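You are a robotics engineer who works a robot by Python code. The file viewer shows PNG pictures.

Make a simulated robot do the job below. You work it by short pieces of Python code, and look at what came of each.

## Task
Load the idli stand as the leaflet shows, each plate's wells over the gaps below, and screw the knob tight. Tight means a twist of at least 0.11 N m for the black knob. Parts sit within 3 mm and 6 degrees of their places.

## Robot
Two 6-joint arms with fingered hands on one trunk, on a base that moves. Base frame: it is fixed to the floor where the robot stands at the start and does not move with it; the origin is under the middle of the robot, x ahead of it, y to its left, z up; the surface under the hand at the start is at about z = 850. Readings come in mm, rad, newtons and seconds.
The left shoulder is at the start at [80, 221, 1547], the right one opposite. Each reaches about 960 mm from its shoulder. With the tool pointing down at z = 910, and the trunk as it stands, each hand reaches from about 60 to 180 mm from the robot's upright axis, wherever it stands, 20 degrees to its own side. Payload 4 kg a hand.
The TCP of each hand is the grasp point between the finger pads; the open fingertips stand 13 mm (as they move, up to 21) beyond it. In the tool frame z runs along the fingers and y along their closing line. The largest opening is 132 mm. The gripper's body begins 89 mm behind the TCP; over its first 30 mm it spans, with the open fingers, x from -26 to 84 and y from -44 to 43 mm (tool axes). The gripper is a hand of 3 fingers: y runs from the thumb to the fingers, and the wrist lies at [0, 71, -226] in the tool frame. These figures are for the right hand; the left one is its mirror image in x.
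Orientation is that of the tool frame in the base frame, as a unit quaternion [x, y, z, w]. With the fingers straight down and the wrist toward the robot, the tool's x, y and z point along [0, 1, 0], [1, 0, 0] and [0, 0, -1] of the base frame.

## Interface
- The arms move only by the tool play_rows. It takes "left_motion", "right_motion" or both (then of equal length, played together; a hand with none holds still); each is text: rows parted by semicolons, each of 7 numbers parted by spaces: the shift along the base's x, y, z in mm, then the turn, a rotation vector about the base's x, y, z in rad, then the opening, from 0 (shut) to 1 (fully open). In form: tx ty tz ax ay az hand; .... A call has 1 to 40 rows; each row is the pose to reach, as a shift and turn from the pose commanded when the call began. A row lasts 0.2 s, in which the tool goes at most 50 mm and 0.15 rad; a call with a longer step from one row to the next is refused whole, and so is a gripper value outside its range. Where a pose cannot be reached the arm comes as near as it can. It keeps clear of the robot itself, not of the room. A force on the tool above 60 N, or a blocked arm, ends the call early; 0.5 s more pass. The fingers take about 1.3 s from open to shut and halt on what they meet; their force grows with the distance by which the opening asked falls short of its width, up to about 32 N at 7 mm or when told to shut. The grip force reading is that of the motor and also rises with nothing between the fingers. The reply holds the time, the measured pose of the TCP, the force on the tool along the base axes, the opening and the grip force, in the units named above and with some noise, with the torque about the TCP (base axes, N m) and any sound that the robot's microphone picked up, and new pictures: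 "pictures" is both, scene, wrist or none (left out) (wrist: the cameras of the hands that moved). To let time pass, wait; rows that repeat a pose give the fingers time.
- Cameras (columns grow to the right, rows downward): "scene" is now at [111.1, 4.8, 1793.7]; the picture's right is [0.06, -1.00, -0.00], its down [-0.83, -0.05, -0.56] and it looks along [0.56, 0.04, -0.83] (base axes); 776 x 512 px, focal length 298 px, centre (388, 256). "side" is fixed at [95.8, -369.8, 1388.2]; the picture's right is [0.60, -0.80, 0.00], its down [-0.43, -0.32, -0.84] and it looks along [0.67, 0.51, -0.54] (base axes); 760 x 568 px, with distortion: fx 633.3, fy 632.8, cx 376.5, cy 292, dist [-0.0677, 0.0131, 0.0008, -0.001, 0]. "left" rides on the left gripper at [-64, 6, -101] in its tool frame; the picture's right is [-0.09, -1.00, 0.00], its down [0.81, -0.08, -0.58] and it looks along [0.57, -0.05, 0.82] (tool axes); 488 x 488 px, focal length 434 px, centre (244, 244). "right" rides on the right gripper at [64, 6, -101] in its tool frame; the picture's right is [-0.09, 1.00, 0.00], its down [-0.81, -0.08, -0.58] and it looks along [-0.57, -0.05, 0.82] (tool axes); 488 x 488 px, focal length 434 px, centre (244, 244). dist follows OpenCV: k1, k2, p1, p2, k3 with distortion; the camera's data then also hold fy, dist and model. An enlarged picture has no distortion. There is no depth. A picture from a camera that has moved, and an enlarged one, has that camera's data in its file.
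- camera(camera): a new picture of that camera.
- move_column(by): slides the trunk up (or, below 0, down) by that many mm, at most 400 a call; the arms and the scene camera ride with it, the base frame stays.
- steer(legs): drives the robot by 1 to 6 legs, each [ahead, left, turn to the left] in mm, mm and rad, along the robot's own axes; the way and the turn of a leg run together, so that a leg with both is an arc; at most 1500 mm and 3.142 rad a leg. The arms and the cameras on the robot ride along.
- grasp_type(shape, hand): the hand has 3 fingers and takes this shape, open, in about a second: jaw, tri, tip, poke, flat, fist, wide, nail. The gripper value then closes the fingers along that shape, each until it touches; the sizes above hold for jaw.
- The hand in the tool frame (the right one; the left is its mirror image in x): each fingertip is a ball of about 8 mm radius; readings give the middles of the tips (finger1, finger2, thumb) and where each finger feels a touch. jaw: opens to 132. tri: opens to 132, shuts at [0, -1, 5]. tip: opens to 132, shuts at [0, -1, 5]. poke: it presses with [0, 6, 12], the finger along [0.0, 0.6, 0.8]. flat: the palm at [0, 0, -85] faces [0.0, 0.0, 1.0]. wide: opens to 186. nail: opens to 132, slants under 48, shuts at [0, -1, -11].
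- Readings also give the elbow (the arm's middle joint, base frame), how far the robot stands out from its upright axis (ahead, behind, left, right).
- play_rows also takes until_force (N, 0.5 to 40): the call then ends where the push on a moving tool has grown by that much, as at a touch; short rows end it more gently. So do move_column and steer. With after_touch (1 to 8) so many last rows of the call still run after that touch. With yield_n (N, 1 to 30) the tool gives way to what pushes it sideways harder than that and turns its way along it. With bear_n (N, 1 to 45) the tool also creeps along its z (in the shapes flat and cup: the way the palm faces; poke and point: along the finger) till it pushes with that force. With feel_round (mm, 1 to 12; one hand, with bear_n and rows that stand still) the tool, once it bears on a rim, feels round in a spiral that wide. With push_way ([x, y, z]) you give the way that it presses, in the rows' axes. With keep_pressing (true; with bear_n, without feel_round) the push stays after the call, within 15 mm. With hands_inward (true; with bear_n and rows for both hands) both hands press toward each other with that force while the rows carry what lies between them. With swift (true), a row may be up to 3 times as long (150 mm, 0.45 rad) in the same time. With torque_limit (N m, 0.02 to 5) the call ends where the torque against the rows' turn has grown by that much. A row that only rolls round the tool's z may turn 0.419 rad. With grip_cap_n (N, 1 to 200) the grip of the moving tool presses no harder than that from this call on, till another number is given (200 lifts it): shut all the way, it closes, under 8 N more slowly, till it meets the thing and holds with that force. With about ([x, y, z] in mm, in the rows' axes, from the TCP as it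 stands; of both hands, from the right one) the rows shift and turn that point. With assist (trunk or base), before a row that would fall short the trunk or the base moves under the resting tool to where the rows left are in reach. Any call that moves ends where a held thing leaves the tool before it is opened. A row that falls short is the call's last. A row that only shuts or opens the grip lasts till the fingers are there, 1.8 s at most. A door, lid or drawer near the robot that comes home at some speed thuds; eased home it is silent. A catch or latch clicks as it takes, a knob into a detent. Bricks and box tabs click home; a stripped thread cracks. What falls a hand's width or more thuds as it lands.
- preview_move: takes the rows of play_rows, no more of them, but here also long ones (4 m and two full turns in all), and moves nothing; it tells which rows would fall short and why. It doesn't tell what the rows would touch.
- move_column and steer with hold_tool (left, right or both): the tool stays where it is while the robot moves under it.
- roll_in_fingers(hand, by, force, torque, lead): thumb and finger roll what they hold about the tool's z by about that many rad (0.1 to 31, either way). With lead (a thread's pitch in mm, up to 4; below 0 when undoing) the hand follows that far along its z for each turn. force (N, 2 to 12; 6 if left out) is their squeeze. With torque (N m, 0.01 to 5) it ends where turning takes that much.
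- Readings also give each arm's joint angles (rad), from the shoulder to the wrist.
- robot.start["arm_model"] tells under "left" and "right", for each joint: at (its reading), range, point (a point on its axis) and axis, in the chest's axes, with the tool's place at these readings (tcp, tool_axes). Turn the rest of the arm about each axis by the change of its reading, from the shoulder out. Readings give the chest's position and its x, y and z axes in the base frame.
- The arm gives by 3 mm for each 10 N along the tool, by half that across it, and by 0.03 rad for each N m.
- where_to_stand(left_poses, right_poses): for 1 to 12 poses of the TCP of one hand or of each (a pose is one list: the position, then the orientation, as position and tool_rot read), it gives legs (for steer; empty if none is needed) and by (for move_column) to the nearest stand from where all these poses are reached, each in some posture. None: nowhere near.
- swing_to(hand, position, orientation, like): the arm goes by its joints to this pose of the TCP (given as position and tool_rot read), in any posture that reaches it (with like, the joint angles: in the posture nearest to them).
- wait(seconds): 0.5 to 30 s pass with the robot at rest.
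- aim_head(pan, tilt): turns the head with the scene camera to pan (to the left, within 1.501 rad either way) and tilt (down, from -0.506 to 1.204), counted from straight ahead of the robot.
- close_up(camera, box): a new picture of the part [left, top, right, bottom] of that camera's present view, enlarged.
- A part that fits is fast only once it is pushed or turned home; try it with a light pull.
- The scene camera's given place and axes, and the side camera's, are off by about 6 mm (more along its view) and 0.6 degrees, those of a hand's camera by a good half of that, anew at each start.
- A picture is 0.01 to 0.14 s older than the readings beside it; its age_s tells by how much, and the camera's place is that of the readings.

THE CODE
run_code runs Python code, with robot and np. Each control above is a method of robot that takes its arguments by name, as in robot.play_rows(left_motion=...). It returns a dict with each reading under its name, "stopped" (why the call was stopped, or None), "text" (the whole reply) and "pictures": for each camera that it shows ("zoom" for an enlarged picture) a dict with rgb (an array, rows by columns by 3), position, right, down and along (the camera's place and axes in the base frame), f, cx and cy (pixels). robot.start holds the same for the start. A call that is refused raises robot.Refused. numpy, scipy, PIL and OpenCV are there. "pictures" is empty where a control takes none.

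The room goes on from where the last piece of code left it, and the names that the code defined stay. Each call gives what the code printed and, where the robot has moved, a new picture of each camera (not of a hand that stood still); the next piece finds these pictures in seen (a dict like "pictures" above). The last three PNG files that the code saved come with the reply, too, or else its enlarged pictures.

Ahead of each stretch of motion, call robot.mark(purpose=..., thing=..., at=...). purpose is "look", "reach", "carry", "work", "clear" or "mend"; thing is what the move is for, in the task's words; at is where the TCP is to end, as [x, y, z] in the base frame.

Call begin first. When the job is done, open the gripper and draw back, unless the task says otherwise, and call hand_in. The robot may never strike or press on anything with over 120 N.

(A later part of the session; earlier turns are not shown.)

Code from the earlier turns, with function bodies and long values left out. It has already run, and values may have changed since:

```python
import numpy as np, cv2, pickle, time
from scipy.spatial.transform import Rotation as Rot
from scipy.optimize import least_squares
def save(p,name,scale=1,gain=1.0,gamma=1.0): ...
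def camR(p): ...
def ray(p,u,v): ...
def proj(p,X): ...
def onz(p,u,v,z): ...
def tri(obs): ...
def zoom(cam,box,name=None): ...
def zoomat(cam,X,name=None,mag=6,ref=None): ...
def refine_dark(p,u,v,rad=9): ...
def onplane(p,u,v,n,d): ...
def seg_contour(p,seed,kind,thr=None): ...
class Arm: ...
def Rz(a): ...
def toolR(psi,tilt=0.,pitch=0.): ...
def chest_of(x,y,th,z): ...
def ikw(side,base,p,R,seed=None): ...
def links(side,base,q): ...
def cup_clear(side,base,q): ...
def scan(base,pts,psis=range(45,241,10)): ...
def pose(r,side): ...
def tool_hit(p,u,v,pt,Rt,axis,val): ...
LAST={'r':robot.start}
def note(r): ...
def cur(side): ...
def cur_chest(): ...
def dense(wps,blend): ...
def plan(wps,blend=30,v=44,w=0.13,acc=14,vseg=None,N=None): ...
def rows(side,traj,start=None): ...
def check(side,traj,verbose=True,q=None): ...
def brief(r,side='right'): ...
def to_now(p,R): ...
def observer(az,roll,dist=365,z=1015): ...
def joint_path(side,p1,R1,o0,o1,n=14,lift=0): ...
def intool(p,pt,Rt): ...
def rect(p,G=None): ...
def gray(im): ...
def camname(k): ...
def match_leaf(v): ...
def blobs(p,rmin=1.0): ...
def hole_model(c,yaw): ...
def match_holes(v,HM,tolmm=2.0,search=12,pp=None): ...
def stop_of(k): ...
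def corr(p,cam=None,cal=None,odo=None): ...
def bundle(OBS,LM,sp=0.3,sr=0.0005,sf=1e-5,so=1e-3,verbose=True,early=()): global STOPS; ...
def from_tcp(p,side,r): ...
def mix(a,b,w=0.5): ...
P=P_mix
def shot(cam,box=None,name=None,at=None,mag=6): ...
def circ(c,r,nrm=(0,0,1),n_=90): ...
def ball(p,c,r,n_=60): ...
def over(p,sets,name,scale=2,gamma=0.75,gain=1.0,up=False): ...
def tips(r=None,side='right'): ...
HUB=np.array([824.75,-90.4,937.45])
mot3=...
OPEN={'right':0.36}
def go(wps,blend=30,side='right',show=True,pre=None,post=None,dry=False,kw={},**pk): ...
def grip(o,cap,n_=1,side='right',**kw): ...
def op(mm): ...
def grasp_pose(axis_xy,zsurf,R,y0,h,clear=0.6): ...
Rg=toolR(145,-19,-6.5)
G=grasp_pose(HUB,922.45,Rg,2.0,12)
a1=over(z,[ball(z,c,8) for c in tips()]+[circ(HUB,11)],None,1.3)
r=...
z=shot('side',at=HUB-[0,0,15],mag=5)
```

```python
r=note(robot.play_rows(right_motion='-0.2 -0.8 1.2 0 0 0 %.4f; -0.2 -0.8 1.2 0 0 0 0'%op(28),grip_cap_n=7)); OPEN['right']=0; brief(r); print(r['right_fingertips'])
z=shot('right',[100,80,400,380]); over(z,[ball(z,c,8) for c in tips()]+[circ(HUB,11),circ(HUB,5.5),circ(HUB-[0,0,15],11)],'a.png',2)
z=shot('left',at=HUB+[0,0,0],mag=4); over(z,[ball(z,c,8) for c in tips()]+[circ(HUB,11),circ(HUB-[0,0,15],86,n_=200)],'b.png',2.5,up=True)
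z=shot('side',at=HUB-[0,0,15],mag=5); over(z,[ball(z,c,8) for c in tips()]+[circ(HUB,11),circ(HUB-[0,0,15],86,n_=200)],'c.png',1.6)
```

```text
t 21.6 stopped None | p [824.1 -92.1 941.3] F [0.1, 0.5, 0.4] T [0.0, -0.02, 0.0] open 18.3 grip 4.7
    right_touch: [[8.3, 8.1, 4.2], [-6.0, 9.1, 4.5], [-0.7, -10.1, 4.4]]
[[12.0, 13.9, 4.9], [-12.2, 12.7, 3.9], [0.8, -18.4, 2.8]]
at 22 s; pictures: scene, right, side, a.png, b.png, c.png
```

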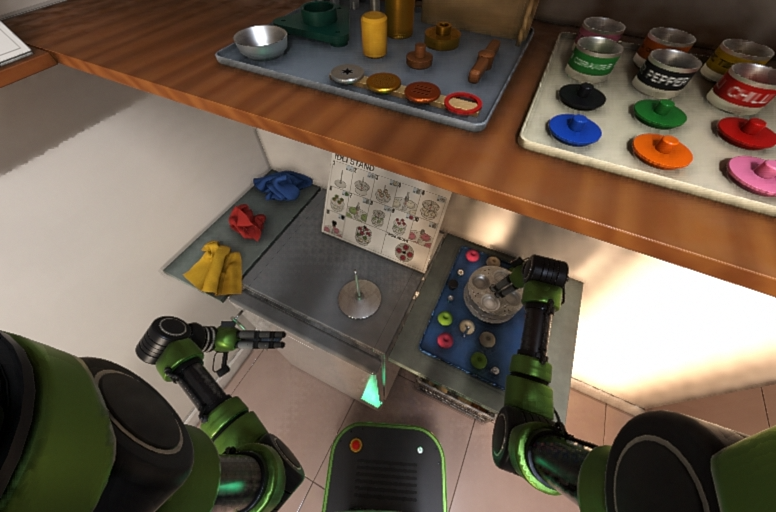

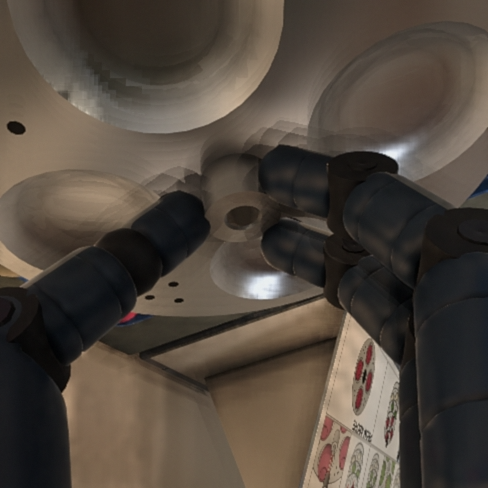

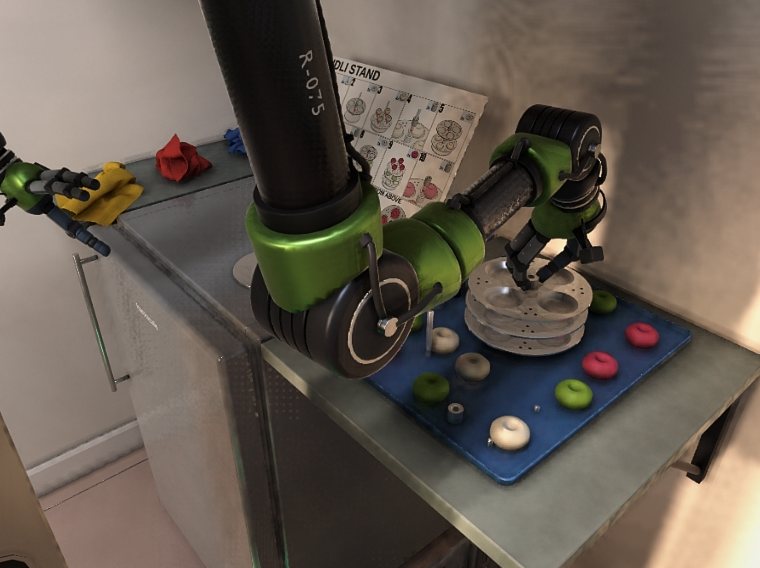

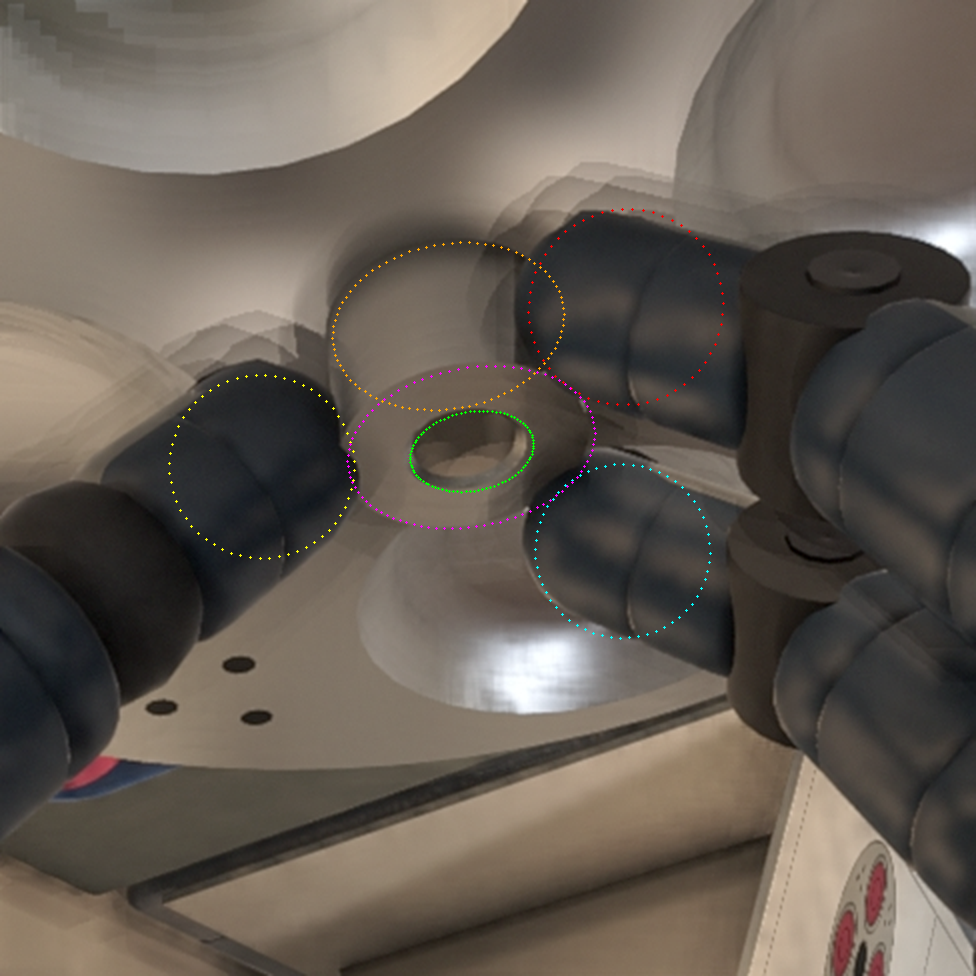

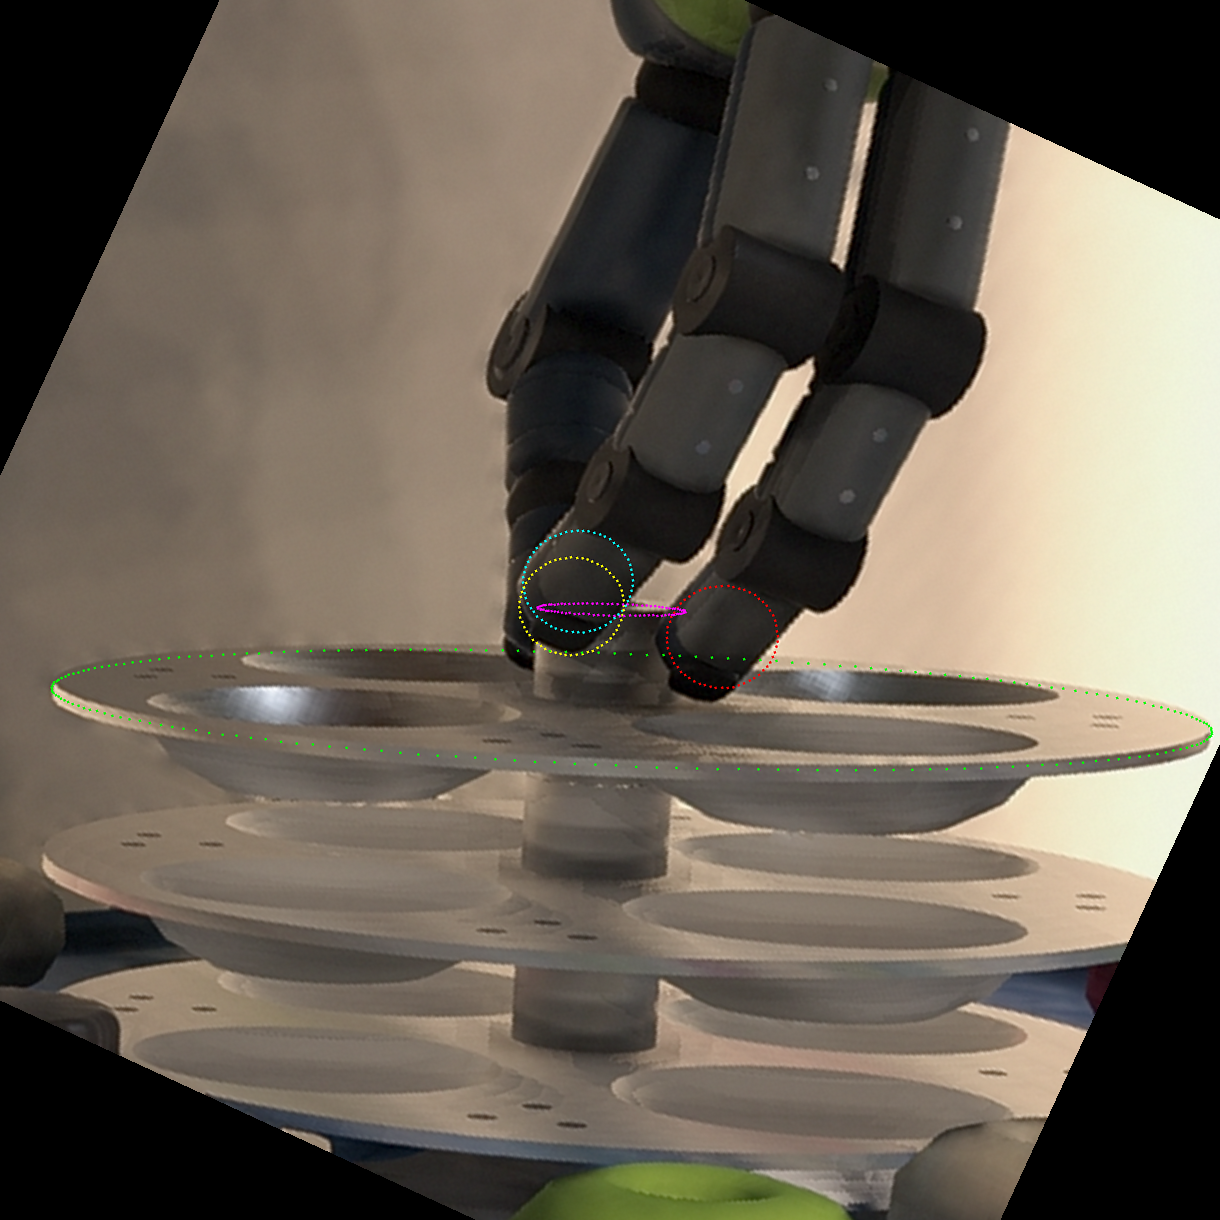

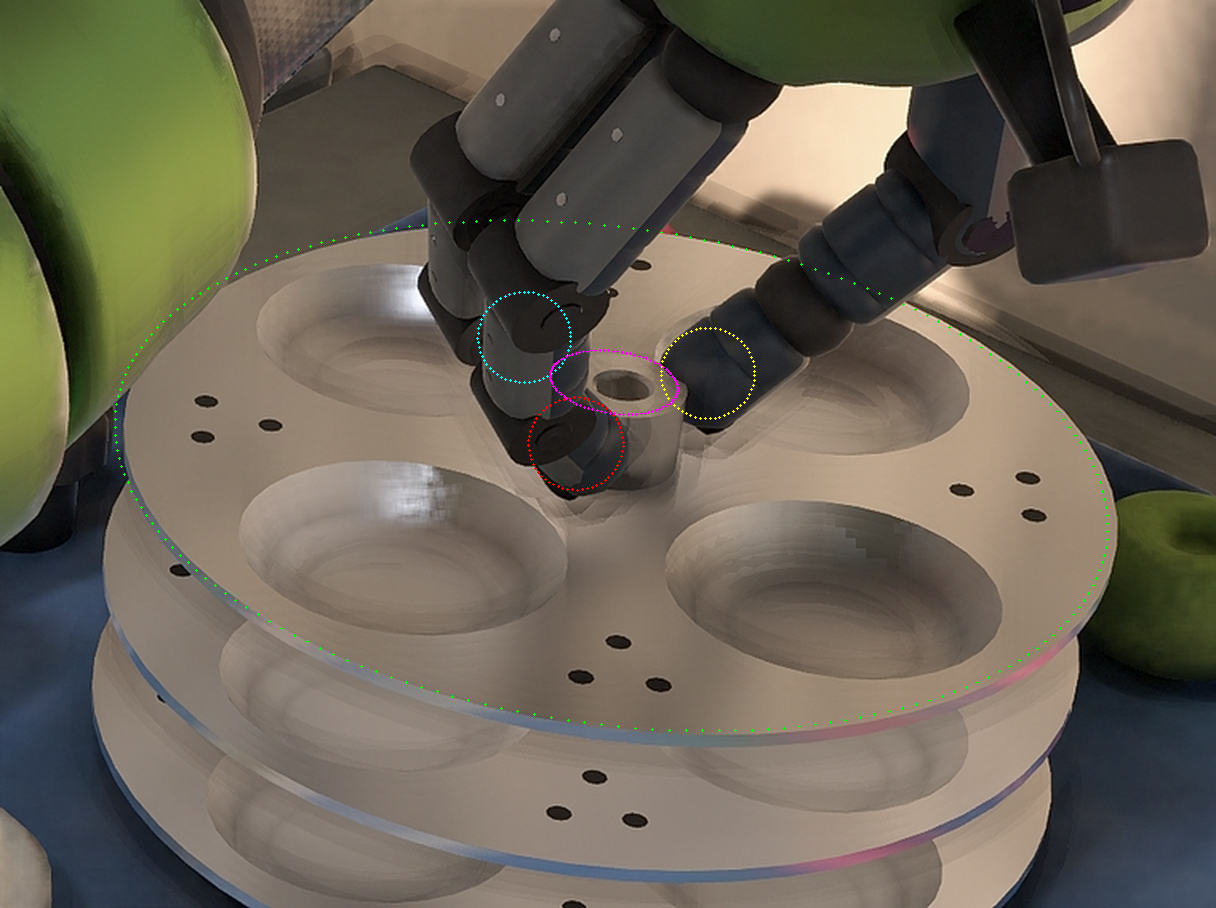

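```python
robot.mark(purpose='carry',thing='first idli plate onto the rod',at=[731,320,907])
r=note(robot.play_rows(right_motion='0 0 0 0 0 0 0; 0 0 1.5 0 0 0 0; 0 0 5 0 0 0 0; 0 0 12 0 0 0 0; 0 0 22 0 0 0 0; 0 0 32 0 0 0 0; 0 0 38 0 0 0 0',grip_cap_n=16)); brief(r); print(r['right_fingertips'])
Hn=HUB+[0,0,38]
z=shot('right',name='r5'); over(z,[circ(Hn,11),circ(Hn,5.5),circ(Hn-[0,0,15],86,n_=200)],'a.png',2)
z=shot('left',at=Hn-[0,0,15],mag=4,name='l5'); over(z,[circ(Hn,11),circ(Hn-[0,0,15],86,n_=200)],'b.png',2.5,up=True)
z=shot('side',at=Hn-[0,0,15],mag=5,name='sd5'); over(z,[circ(Hn,11),circ(Hn-[0,0,15],86,n_=200)],'c.png',1.6)
```

```text
t 23.5 stopped None | p [824.3 -92.3 976.9] F [1.1, 1.0, -0.9] T [0.01, -0.01, 0.0] open 14.7 grip 15.8
    right_touch: [[7.6, 8.8, 5.2], [-7.3, 5.7, 11.5], [0.6, -7.9, 4.3]]
[[11.6, 13.0, 4.9], [-12.6, 7.6, 3.4], [0.7, -13.8, 2.5]]
at 23 s; pictures: scene, right, side, a.png, b.png, c.png
```

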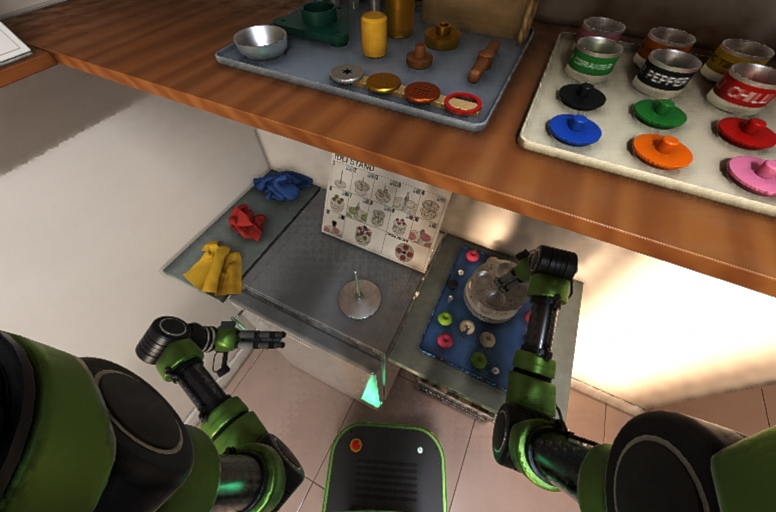

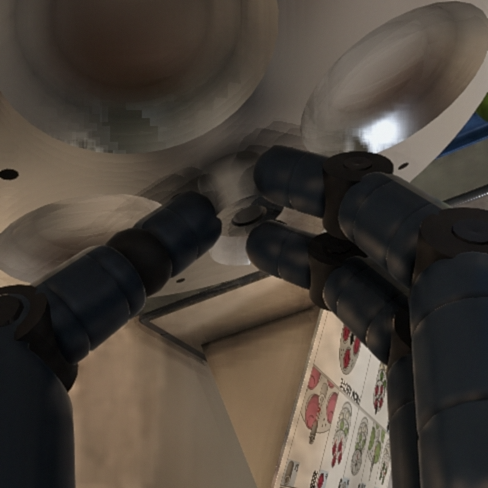

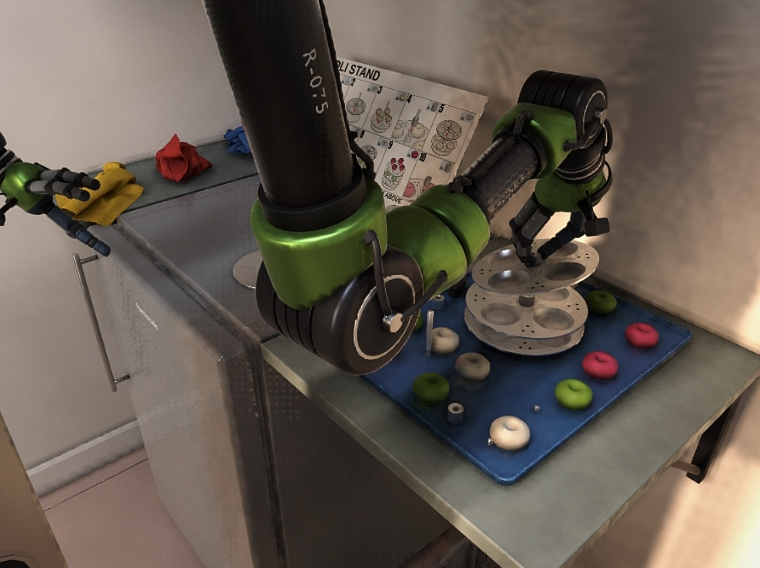

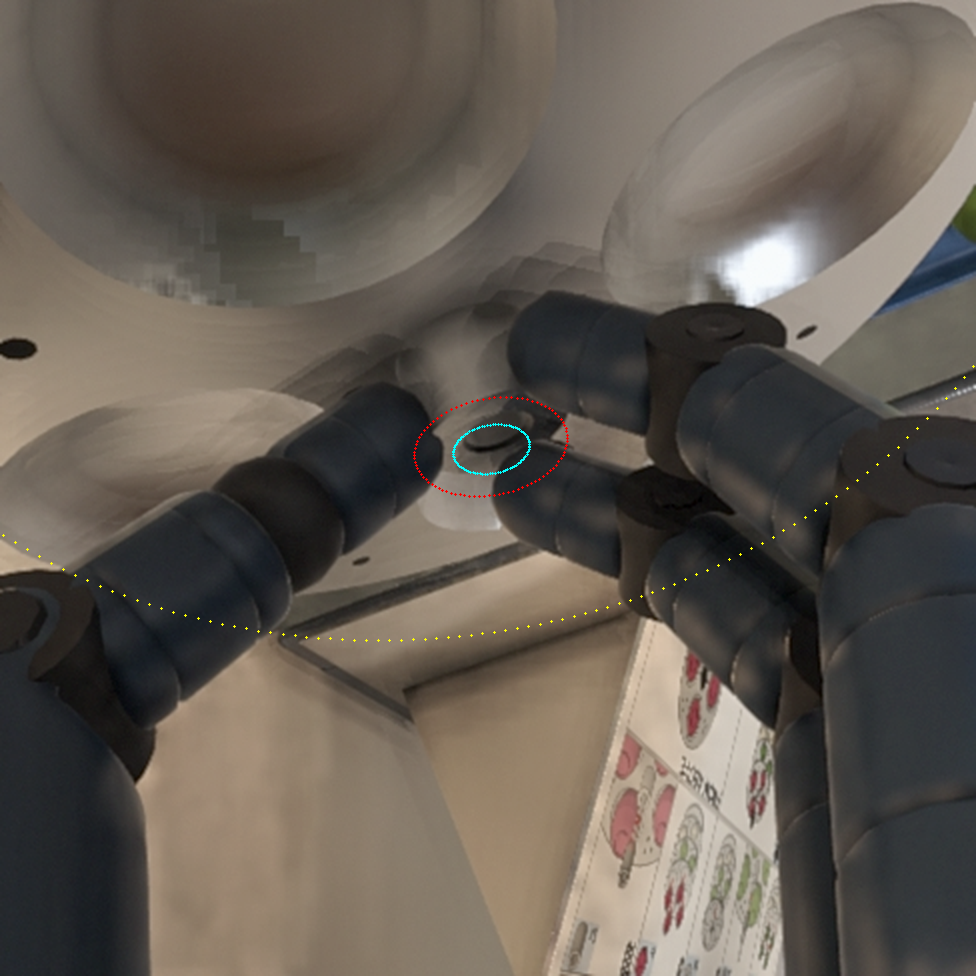

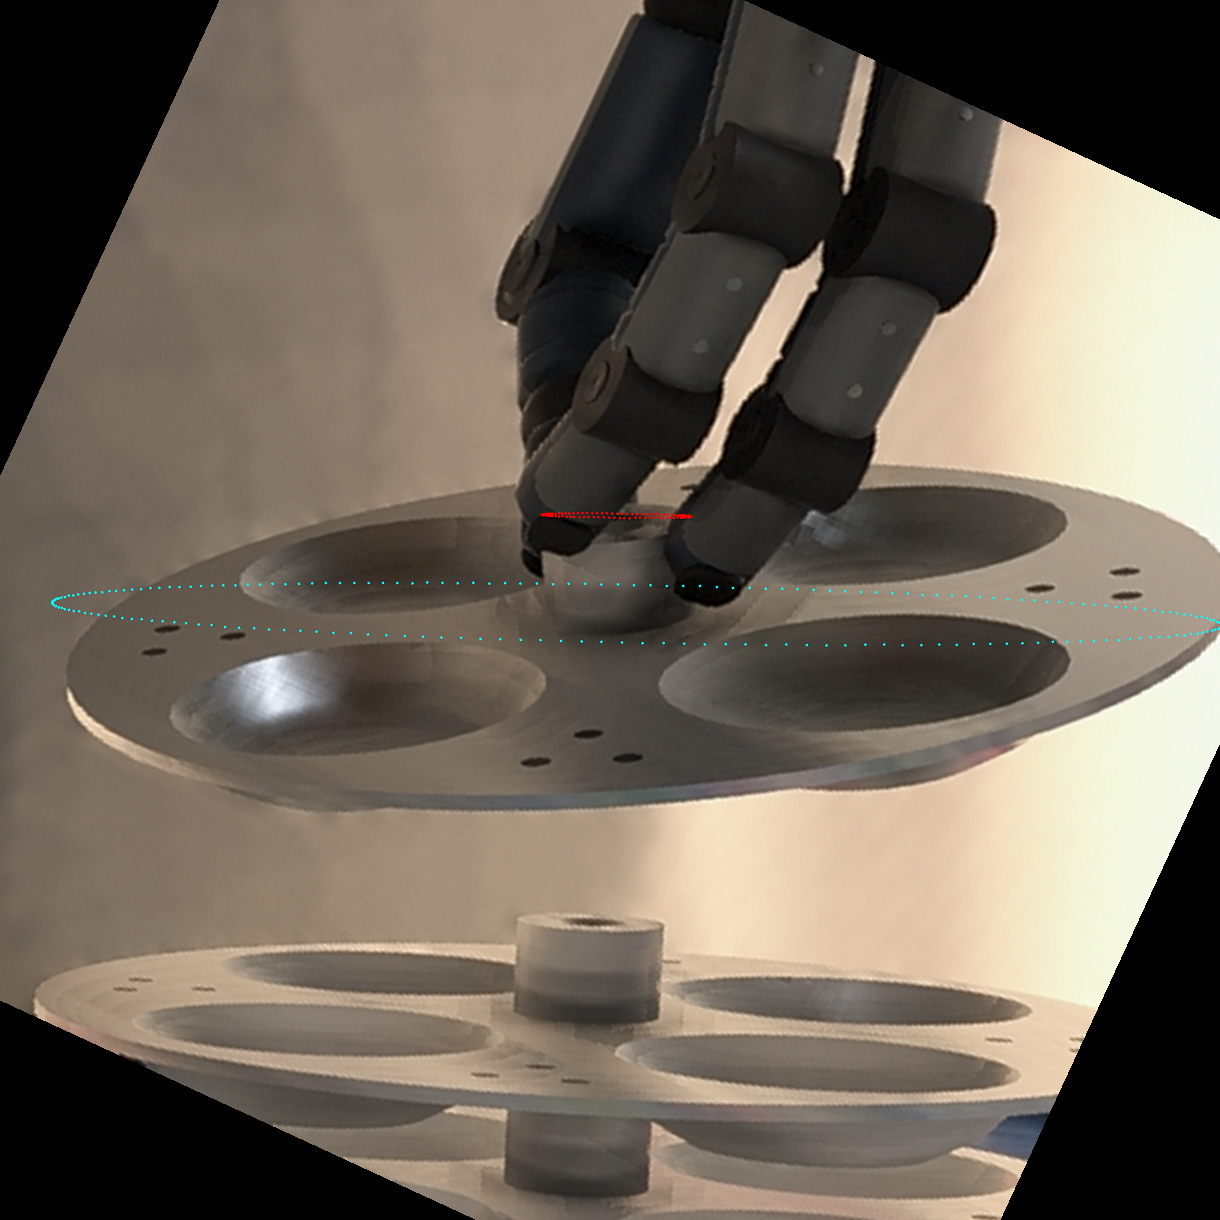

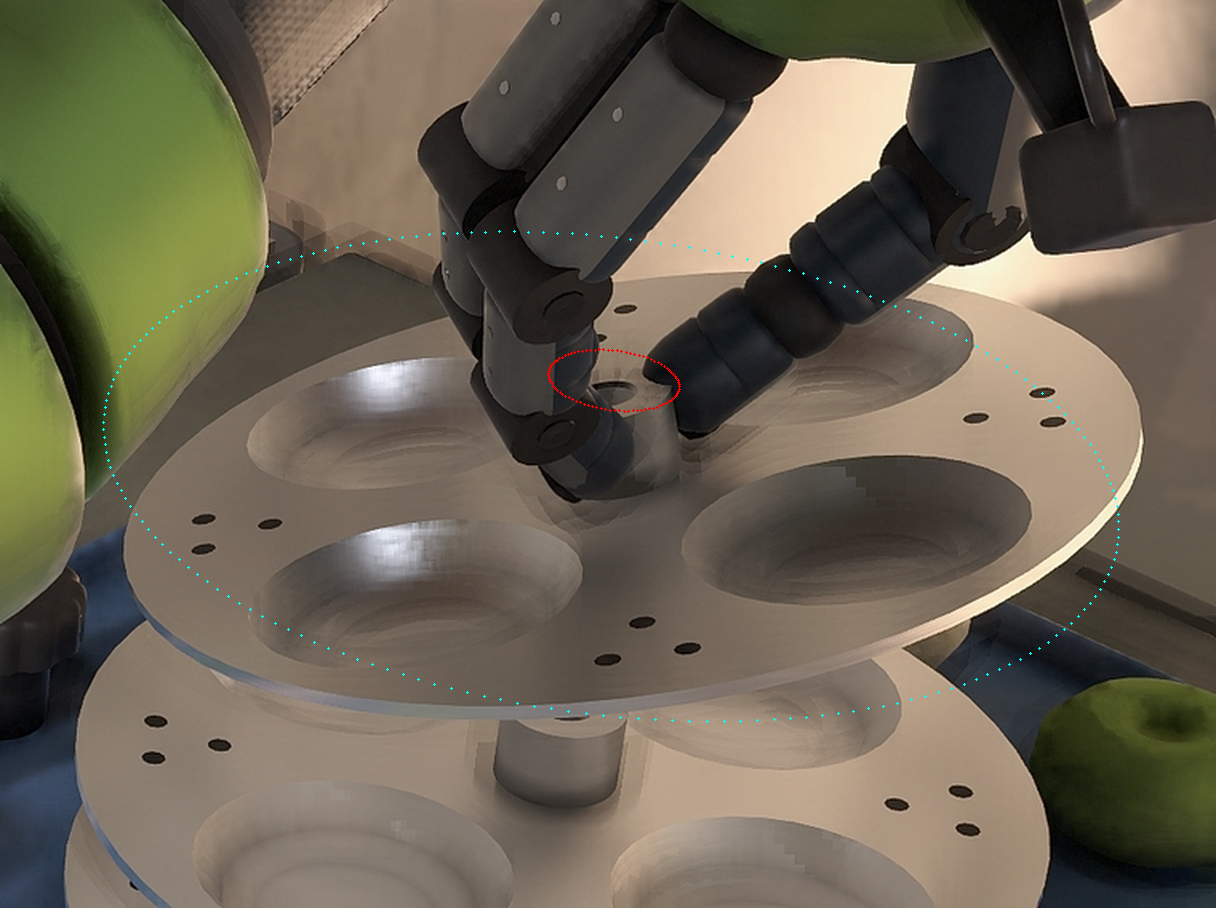

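```python
plate=r'''
HOLES=np.array([[rr*np.cos(np.deg2rad(45+90*k+da)),rr*np.sin(np.deg2rad(45+90*k+da)),0] for k in range(4) for rr,da in [(72,5),(72,-5),(60,0)]])
WELLS=np.array([[49.5*np.cos(np.deg2rad(90*k)),49.5*np.sin(np.deg2rad(90*k)),0] for k in range(4)])
def fit_plate(views,c0,R0,tols=(4,2,1.0),verbose=True,manual=None):
    """plate frame: origin on the axis in the plate's top, wells along x,y. views: calibrated pictures"""
    B=[blobs(p) for p in views]; c=np.array(c0,float); R=R0
    for tol in tols:
        M=[]
        for p,b in zip(views,B):
            if len(b)==0: continue
            X=HOLES@R.T+c; uv=proj(p,X); s=p['f']/((X-p['position'])@p['along'])
            D=np.linalg.norm(uv[:,None]-b[None,:,:2],axis=2)/s[:,None]
            M+=[(p,i,b[D[i].argmin(),:2],s[i]) for i in range(12) if D[i].min()<tol and D[:,D[i].argmin()].argmin()==i]
        if manual is not None and tol==tols[0]: M=manual
        def res(x):
            Rn=Rot.from_rotvec(x[3:]/70).as_matrix()@R
            return np.concatenate([(proj(p,Rn@HOLES[i]+c+x[:3])[0]-uv)/s for p,i,uv,s in M]+[x*0.01])
        s_=least_squares(res,np.zeros(6),loss='soft_l1',f_scale=0.3); c=c+s_.x[:3]; R=Rot.from_rotvec(s_.x[3:]/70).as_matrix()@R
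    if verbose: print('plate c',c,'normal(deg)',np.rad2deg(R[:2,2]),'wells at %.1f'%(np.rad2deg(np.arctan2(R[1,0],R[0,0]))%90),'n',[sum(m[0] is p for m in M) for p in views],'rms %.2f'%np.sqrt((s_.fun[:-6]**2).mean()))
    return c,R
def plate_sets(c,R):
    nz=R[:,2]; return [circ(c+15*nz,11,nz),circ(c+15*nz,4.6,nz),circ(c,86,nz,200),HOLES@R.T+c,np.vstack([circ(c+R@w,27.5,nz,60) for w in WELLS]),circ(c-13*nz,11,nz)]
'''
open('plate.py','w').write(plate); exec(plate)
sd5=corr(P['sd5']); l5=corr(P['l5']); r5=corr(P['r5'])
R0=Rz(np.deg2rad(72.4))
# holes: 0-2 at 117 deg (left), 3-5 at 207 (near), 6-8 at 297 (right), 9-11 at 27 (far)
man=[(sd5,i,np.array(uv)/1.6,3.5) for i,uv in [(1,(203,519)),(0,(203,549)),(2,(270,524)),(5,(642,622)),(4,(608,659)),(3,(687,648)),(8,(975,418)),(7,(1052,422)),(6,(1042,393))]]
c,R=fit_plate([sd5],Hn-[0,0,15],R0,tols=(9,2,1),manual=man)
c,R=fit_plate([sd5,l5,r5],c,R,tols=(3,2,1.5))
pt,Rt=cur('right'); print('in tool: c',Rt.T@(c-pt),'normal',Rt.T@R[:,2])
print('tips in plate frame',(tips()-c)@R)
print('touch in plate frame',(np.array(r['right_touch'])@Rt.T+pt-c)@R)
z=shot('side',at=HUB-[0,0,43],mag=5); c2,R2=fit_plate([z,shot('left',at=HUB-[0,0,43],mag=4)],HUB-[0,0,43],R0)
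over(l5,plate_sets(c,R),'b.png',2.5,up=True); over(sd5,plate_sets(c,R),'c.png',1.6)
```

```text
plate c [823.98 -93.66 958.75] normal(deg) [-2.35 14.9 ] wells at 73.0 n [10] rms 0.01
plate c [824.04 -93.71 958.77] normal(deg) [-2.3 14.9] wells at 72.9 n [11, 1, 1] rms 0.35
in tool: c [ 7.08 -2.55 16.55] normal [-0.49  0.28 -0.82]
tips in plate frame [[ -6.45  14.78  11.75]
 [ 10.78   1.17  23.37]
 [ -5.33 -14.23  11.57]]
touch in plate frame [[-4.07  9.51 12.29]
 [10.6   2.13 13.55]
 [-2.87 -8.58 11.79]]
plate c [824.35 -90.57 894.63] normal(deg) [0.03 0.06] wells at 72.4 n [9, 0] rms 0.01
at 23 s; pictures: b.png, c.png
```

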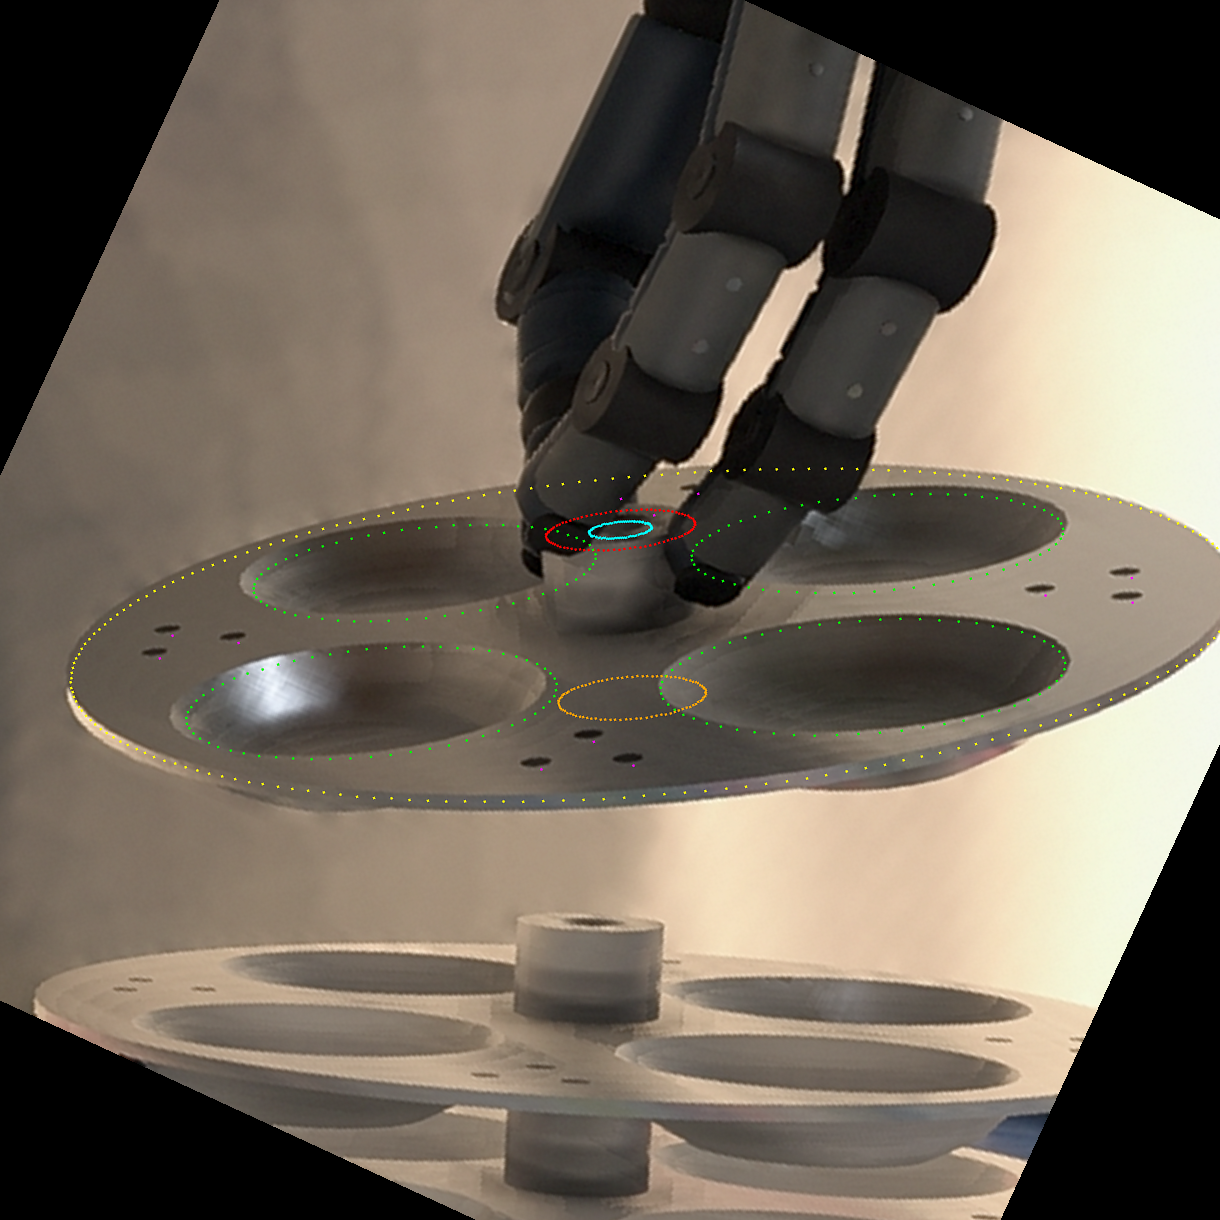

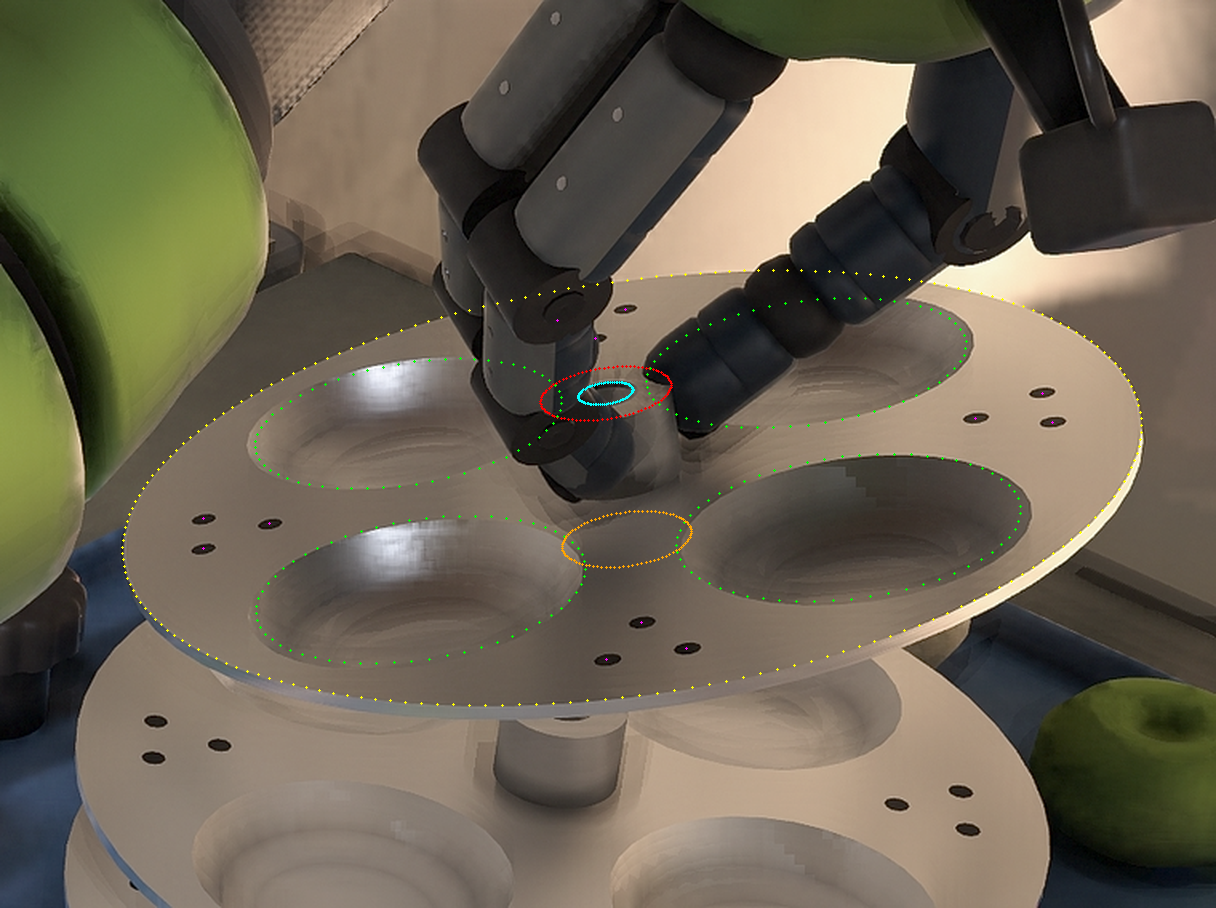

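```python
def level(R,yaw=None):
    nz=R[:,2]; ax=np.cross(nz,[0,0,1.]); s=np.linalg.norm(ax); Q=Rot.from_rotvec(ax/max(s,1e-9)*np.arcsin(s)).as_matrix()
    if yaw is not None:
        R2=Q@R; d=(yaw-np.rad2deg(np.arctan2(R2[1,0],R2[0,0]))+45)%90-45; Q=Rz(np.deg2rad(d))@Q
    return Q
c,R=fit_plate([sd5],c,R,tols=(2,1))
Q=level(R); pt,Rt=cur('right'); ct=np.array([824.4,-90.55,894.6+28+3])
robot.mark(purpose='mend',thing='first idli plate: set back to grip anew',at=list(map(float,Q@(pt-c)+ct)))
r=go([(Q@(pt-c)+ct,Q@Rt,0)],v=16,w=0.06,acc=6)
sd_=shot('side',at=ct,mag=5); c,R=fit_plate([sd_],ct,Q@R,tols=(5,2,1))
over(sd_,plate_sets(c,R),'c.png',1.6); z=shot('left',at=ct,mag=4); over(z,plate_sets(c,R),'b.png',2.5,up=True)
pt,Rt=cur('right'); print('tips in plate frame',(tips()-c)@R)
```

```text
plate c [823.98 -93.66 958.75] normal(deg) [-2.35 14.9 ] wells at 73.0 n [10] rms 0.01
right 7 rows; max err 0.0 min margin 0.40 max dq 0.06 min elbow 1.62 end q [ 0.39  0.14  0.    1.62  0.27 -1.19 -2.6 ]
t 25.3 stopped None | p [827.3 -93.3 944.7] F [0.2, -0.6, -1.3] T [0.0, -0.01, 0.01] open 14.6 grip 16.1
    right_touch: [[8.7, 7.9, 5.2], [-6.4, 5.4, 12.6], [0.7, -7.5, 3.4]]
   off [1.83 0.65 1.25] [ 3.79 -1.48  2.94]
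plate c [836.11 -87.13 918.29] normal(deg) [-0.21  2.64] wells at 73.5 n [7] rms 0.13
tips in plate frame [[-13.1   21.71  19.04]
 [  3.87   9.31  32.34]
 [-11.56  -5.98  19.55]]
at 25 s; pictures: scene, right, side, c.png, b.png
```

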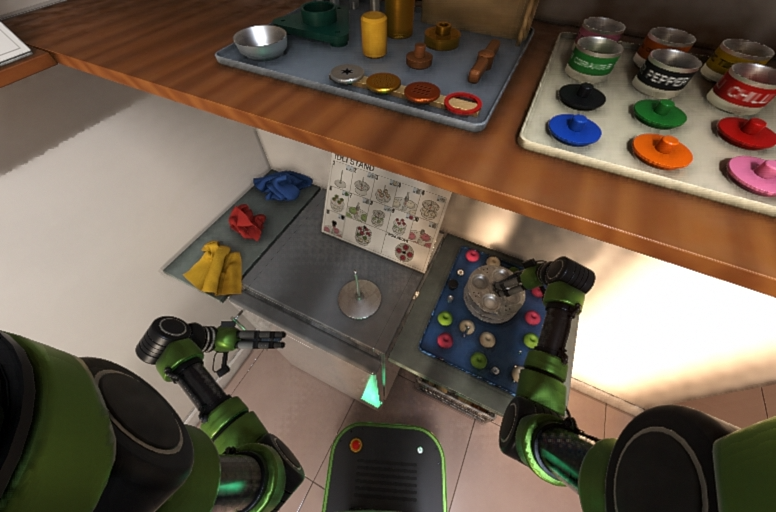

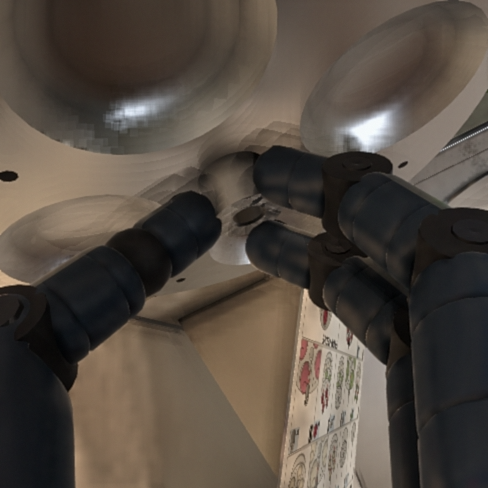

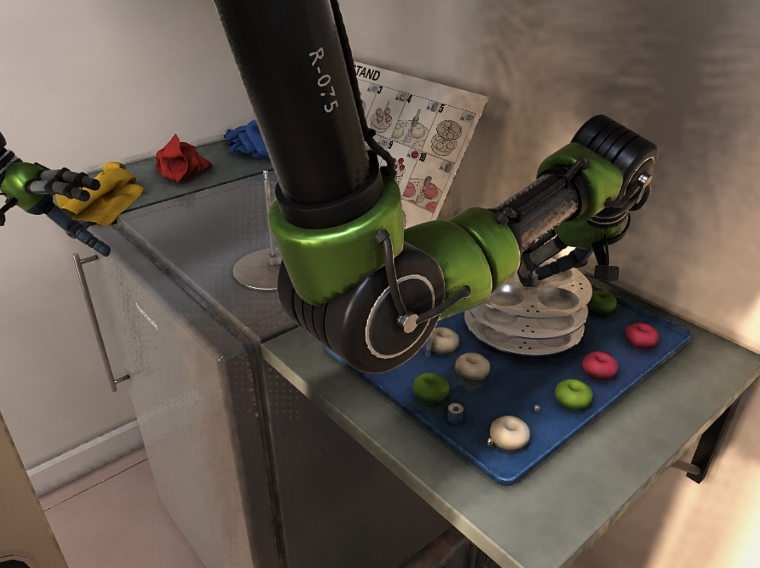

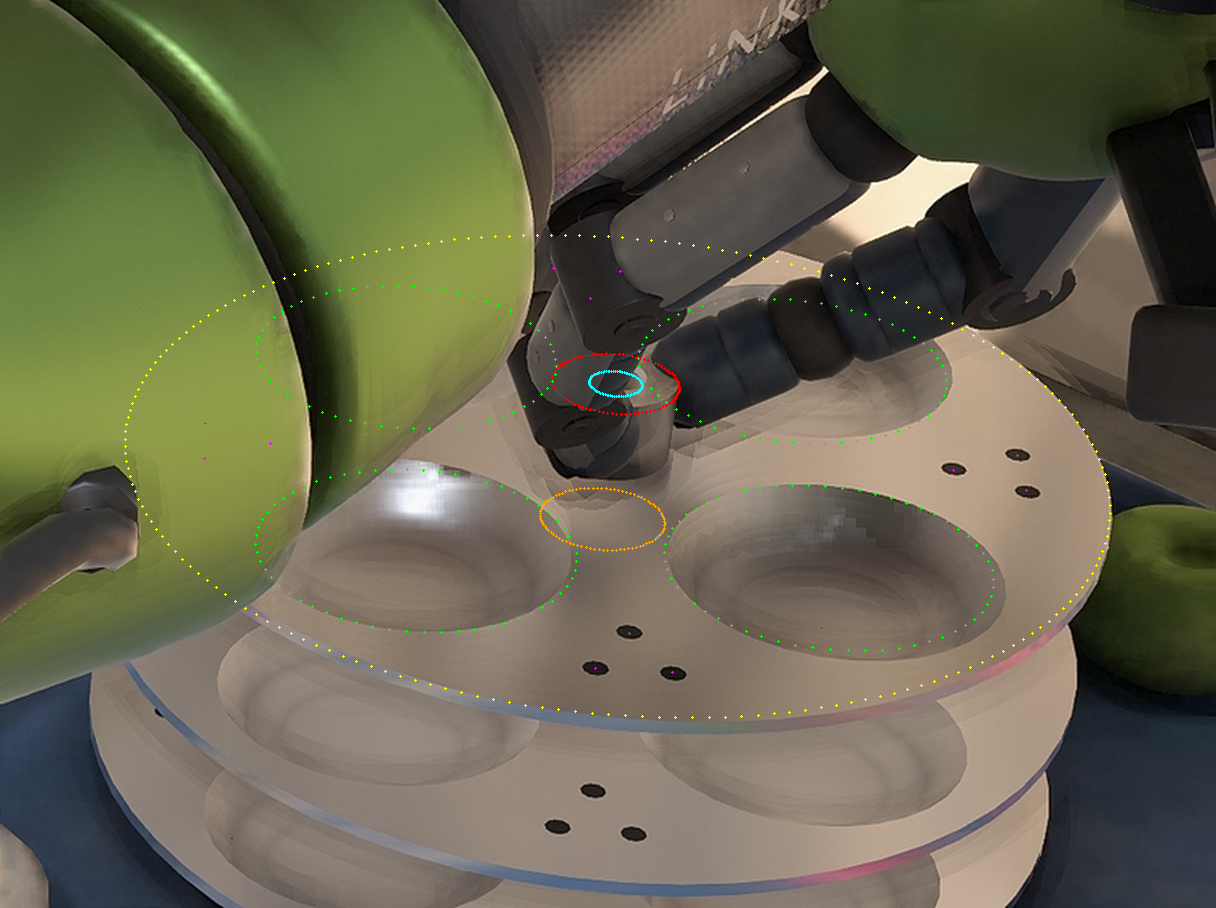

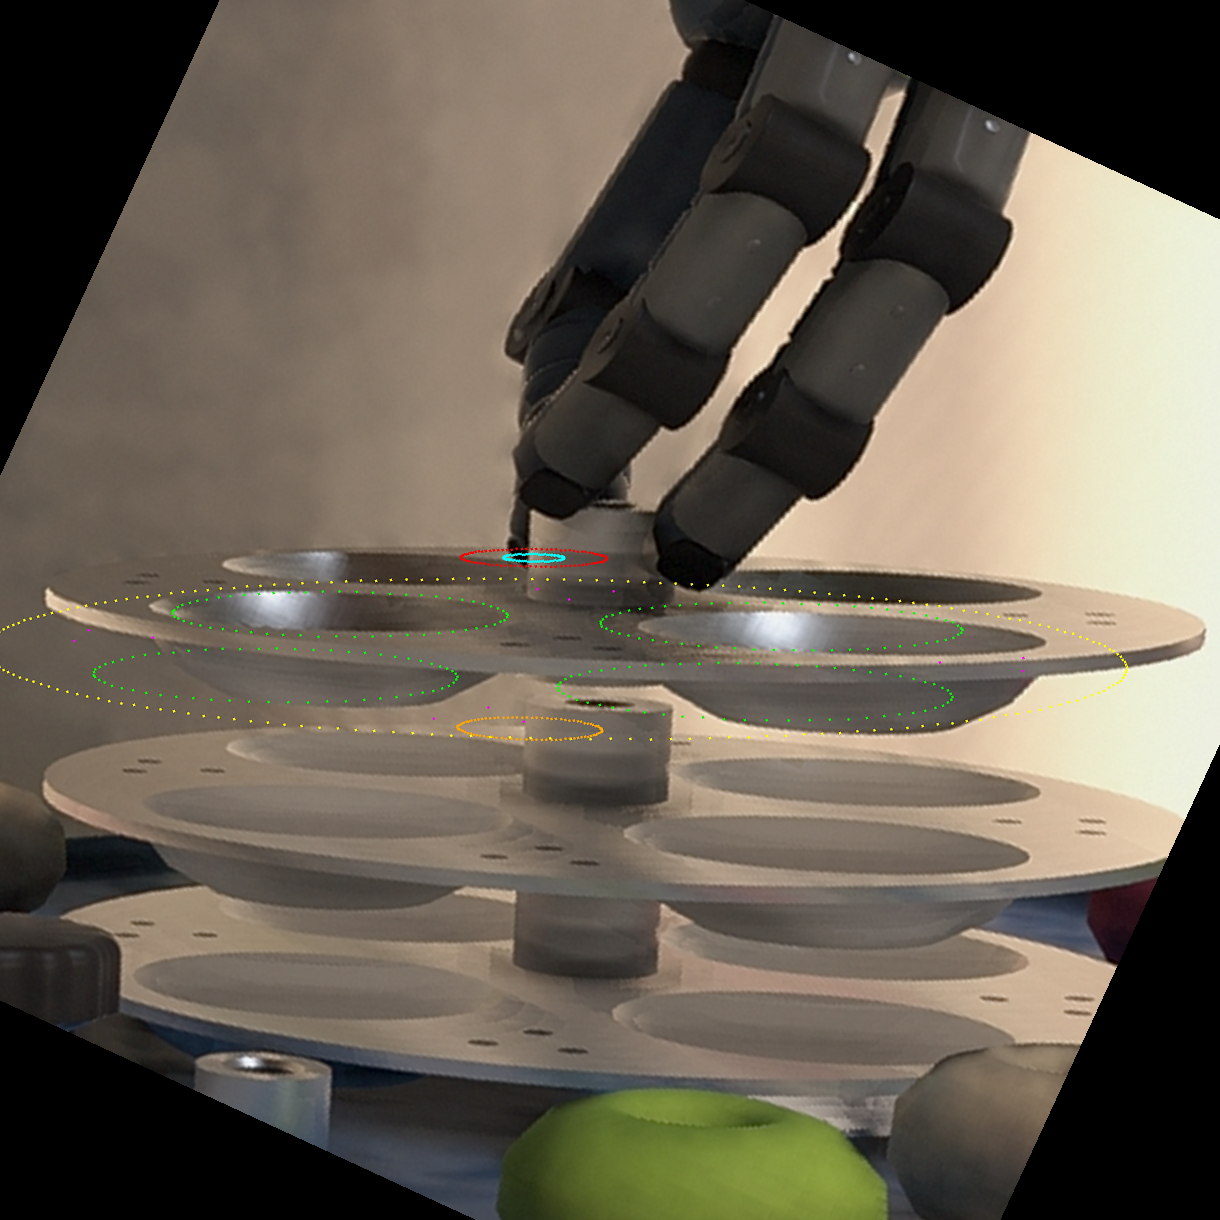

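```python
plate=plate.replace("B=[blobs(p) for p in views];","B=[blobs(p) for p in views]; B=[b[b[:,2]>0.25*np.pi*(2*p['f']/np.linalg.norm(c0-p['position']))**2*abs(R0[:,2]@(c0-p['position']))/np.linalg.norm(c0-p['position'])] if len(b) else b for p,b in zip(views,B)];").replace('49.5','50.3').replace('27.5','28')
open('plate.py','w').write(plate); exec(plate)
c,R=fit_plate([sd_],ct,R0,tols=(5,2,1))
print('tips in plate frame',(tips()-c)@R)
z=shot('left',at=ct-[0,0,10],mag=6); over(z,plate_sets(c,R)+[circ([824.35,-90.57,909.6],11)],'b.png',2.5,up=True)
```

```text
plate c [825.22 -90.39 926.7 ] normal(deg) [-0.22  0.46] wells at 74.1 n [6] rms 0.01
tips in plate frame [[ -6.    12.51  10.85]
 [ 11.33   0.06  23.66]
 [ -4.72 -15.19  11.59]]
at 25 s; pictures: b.png
```

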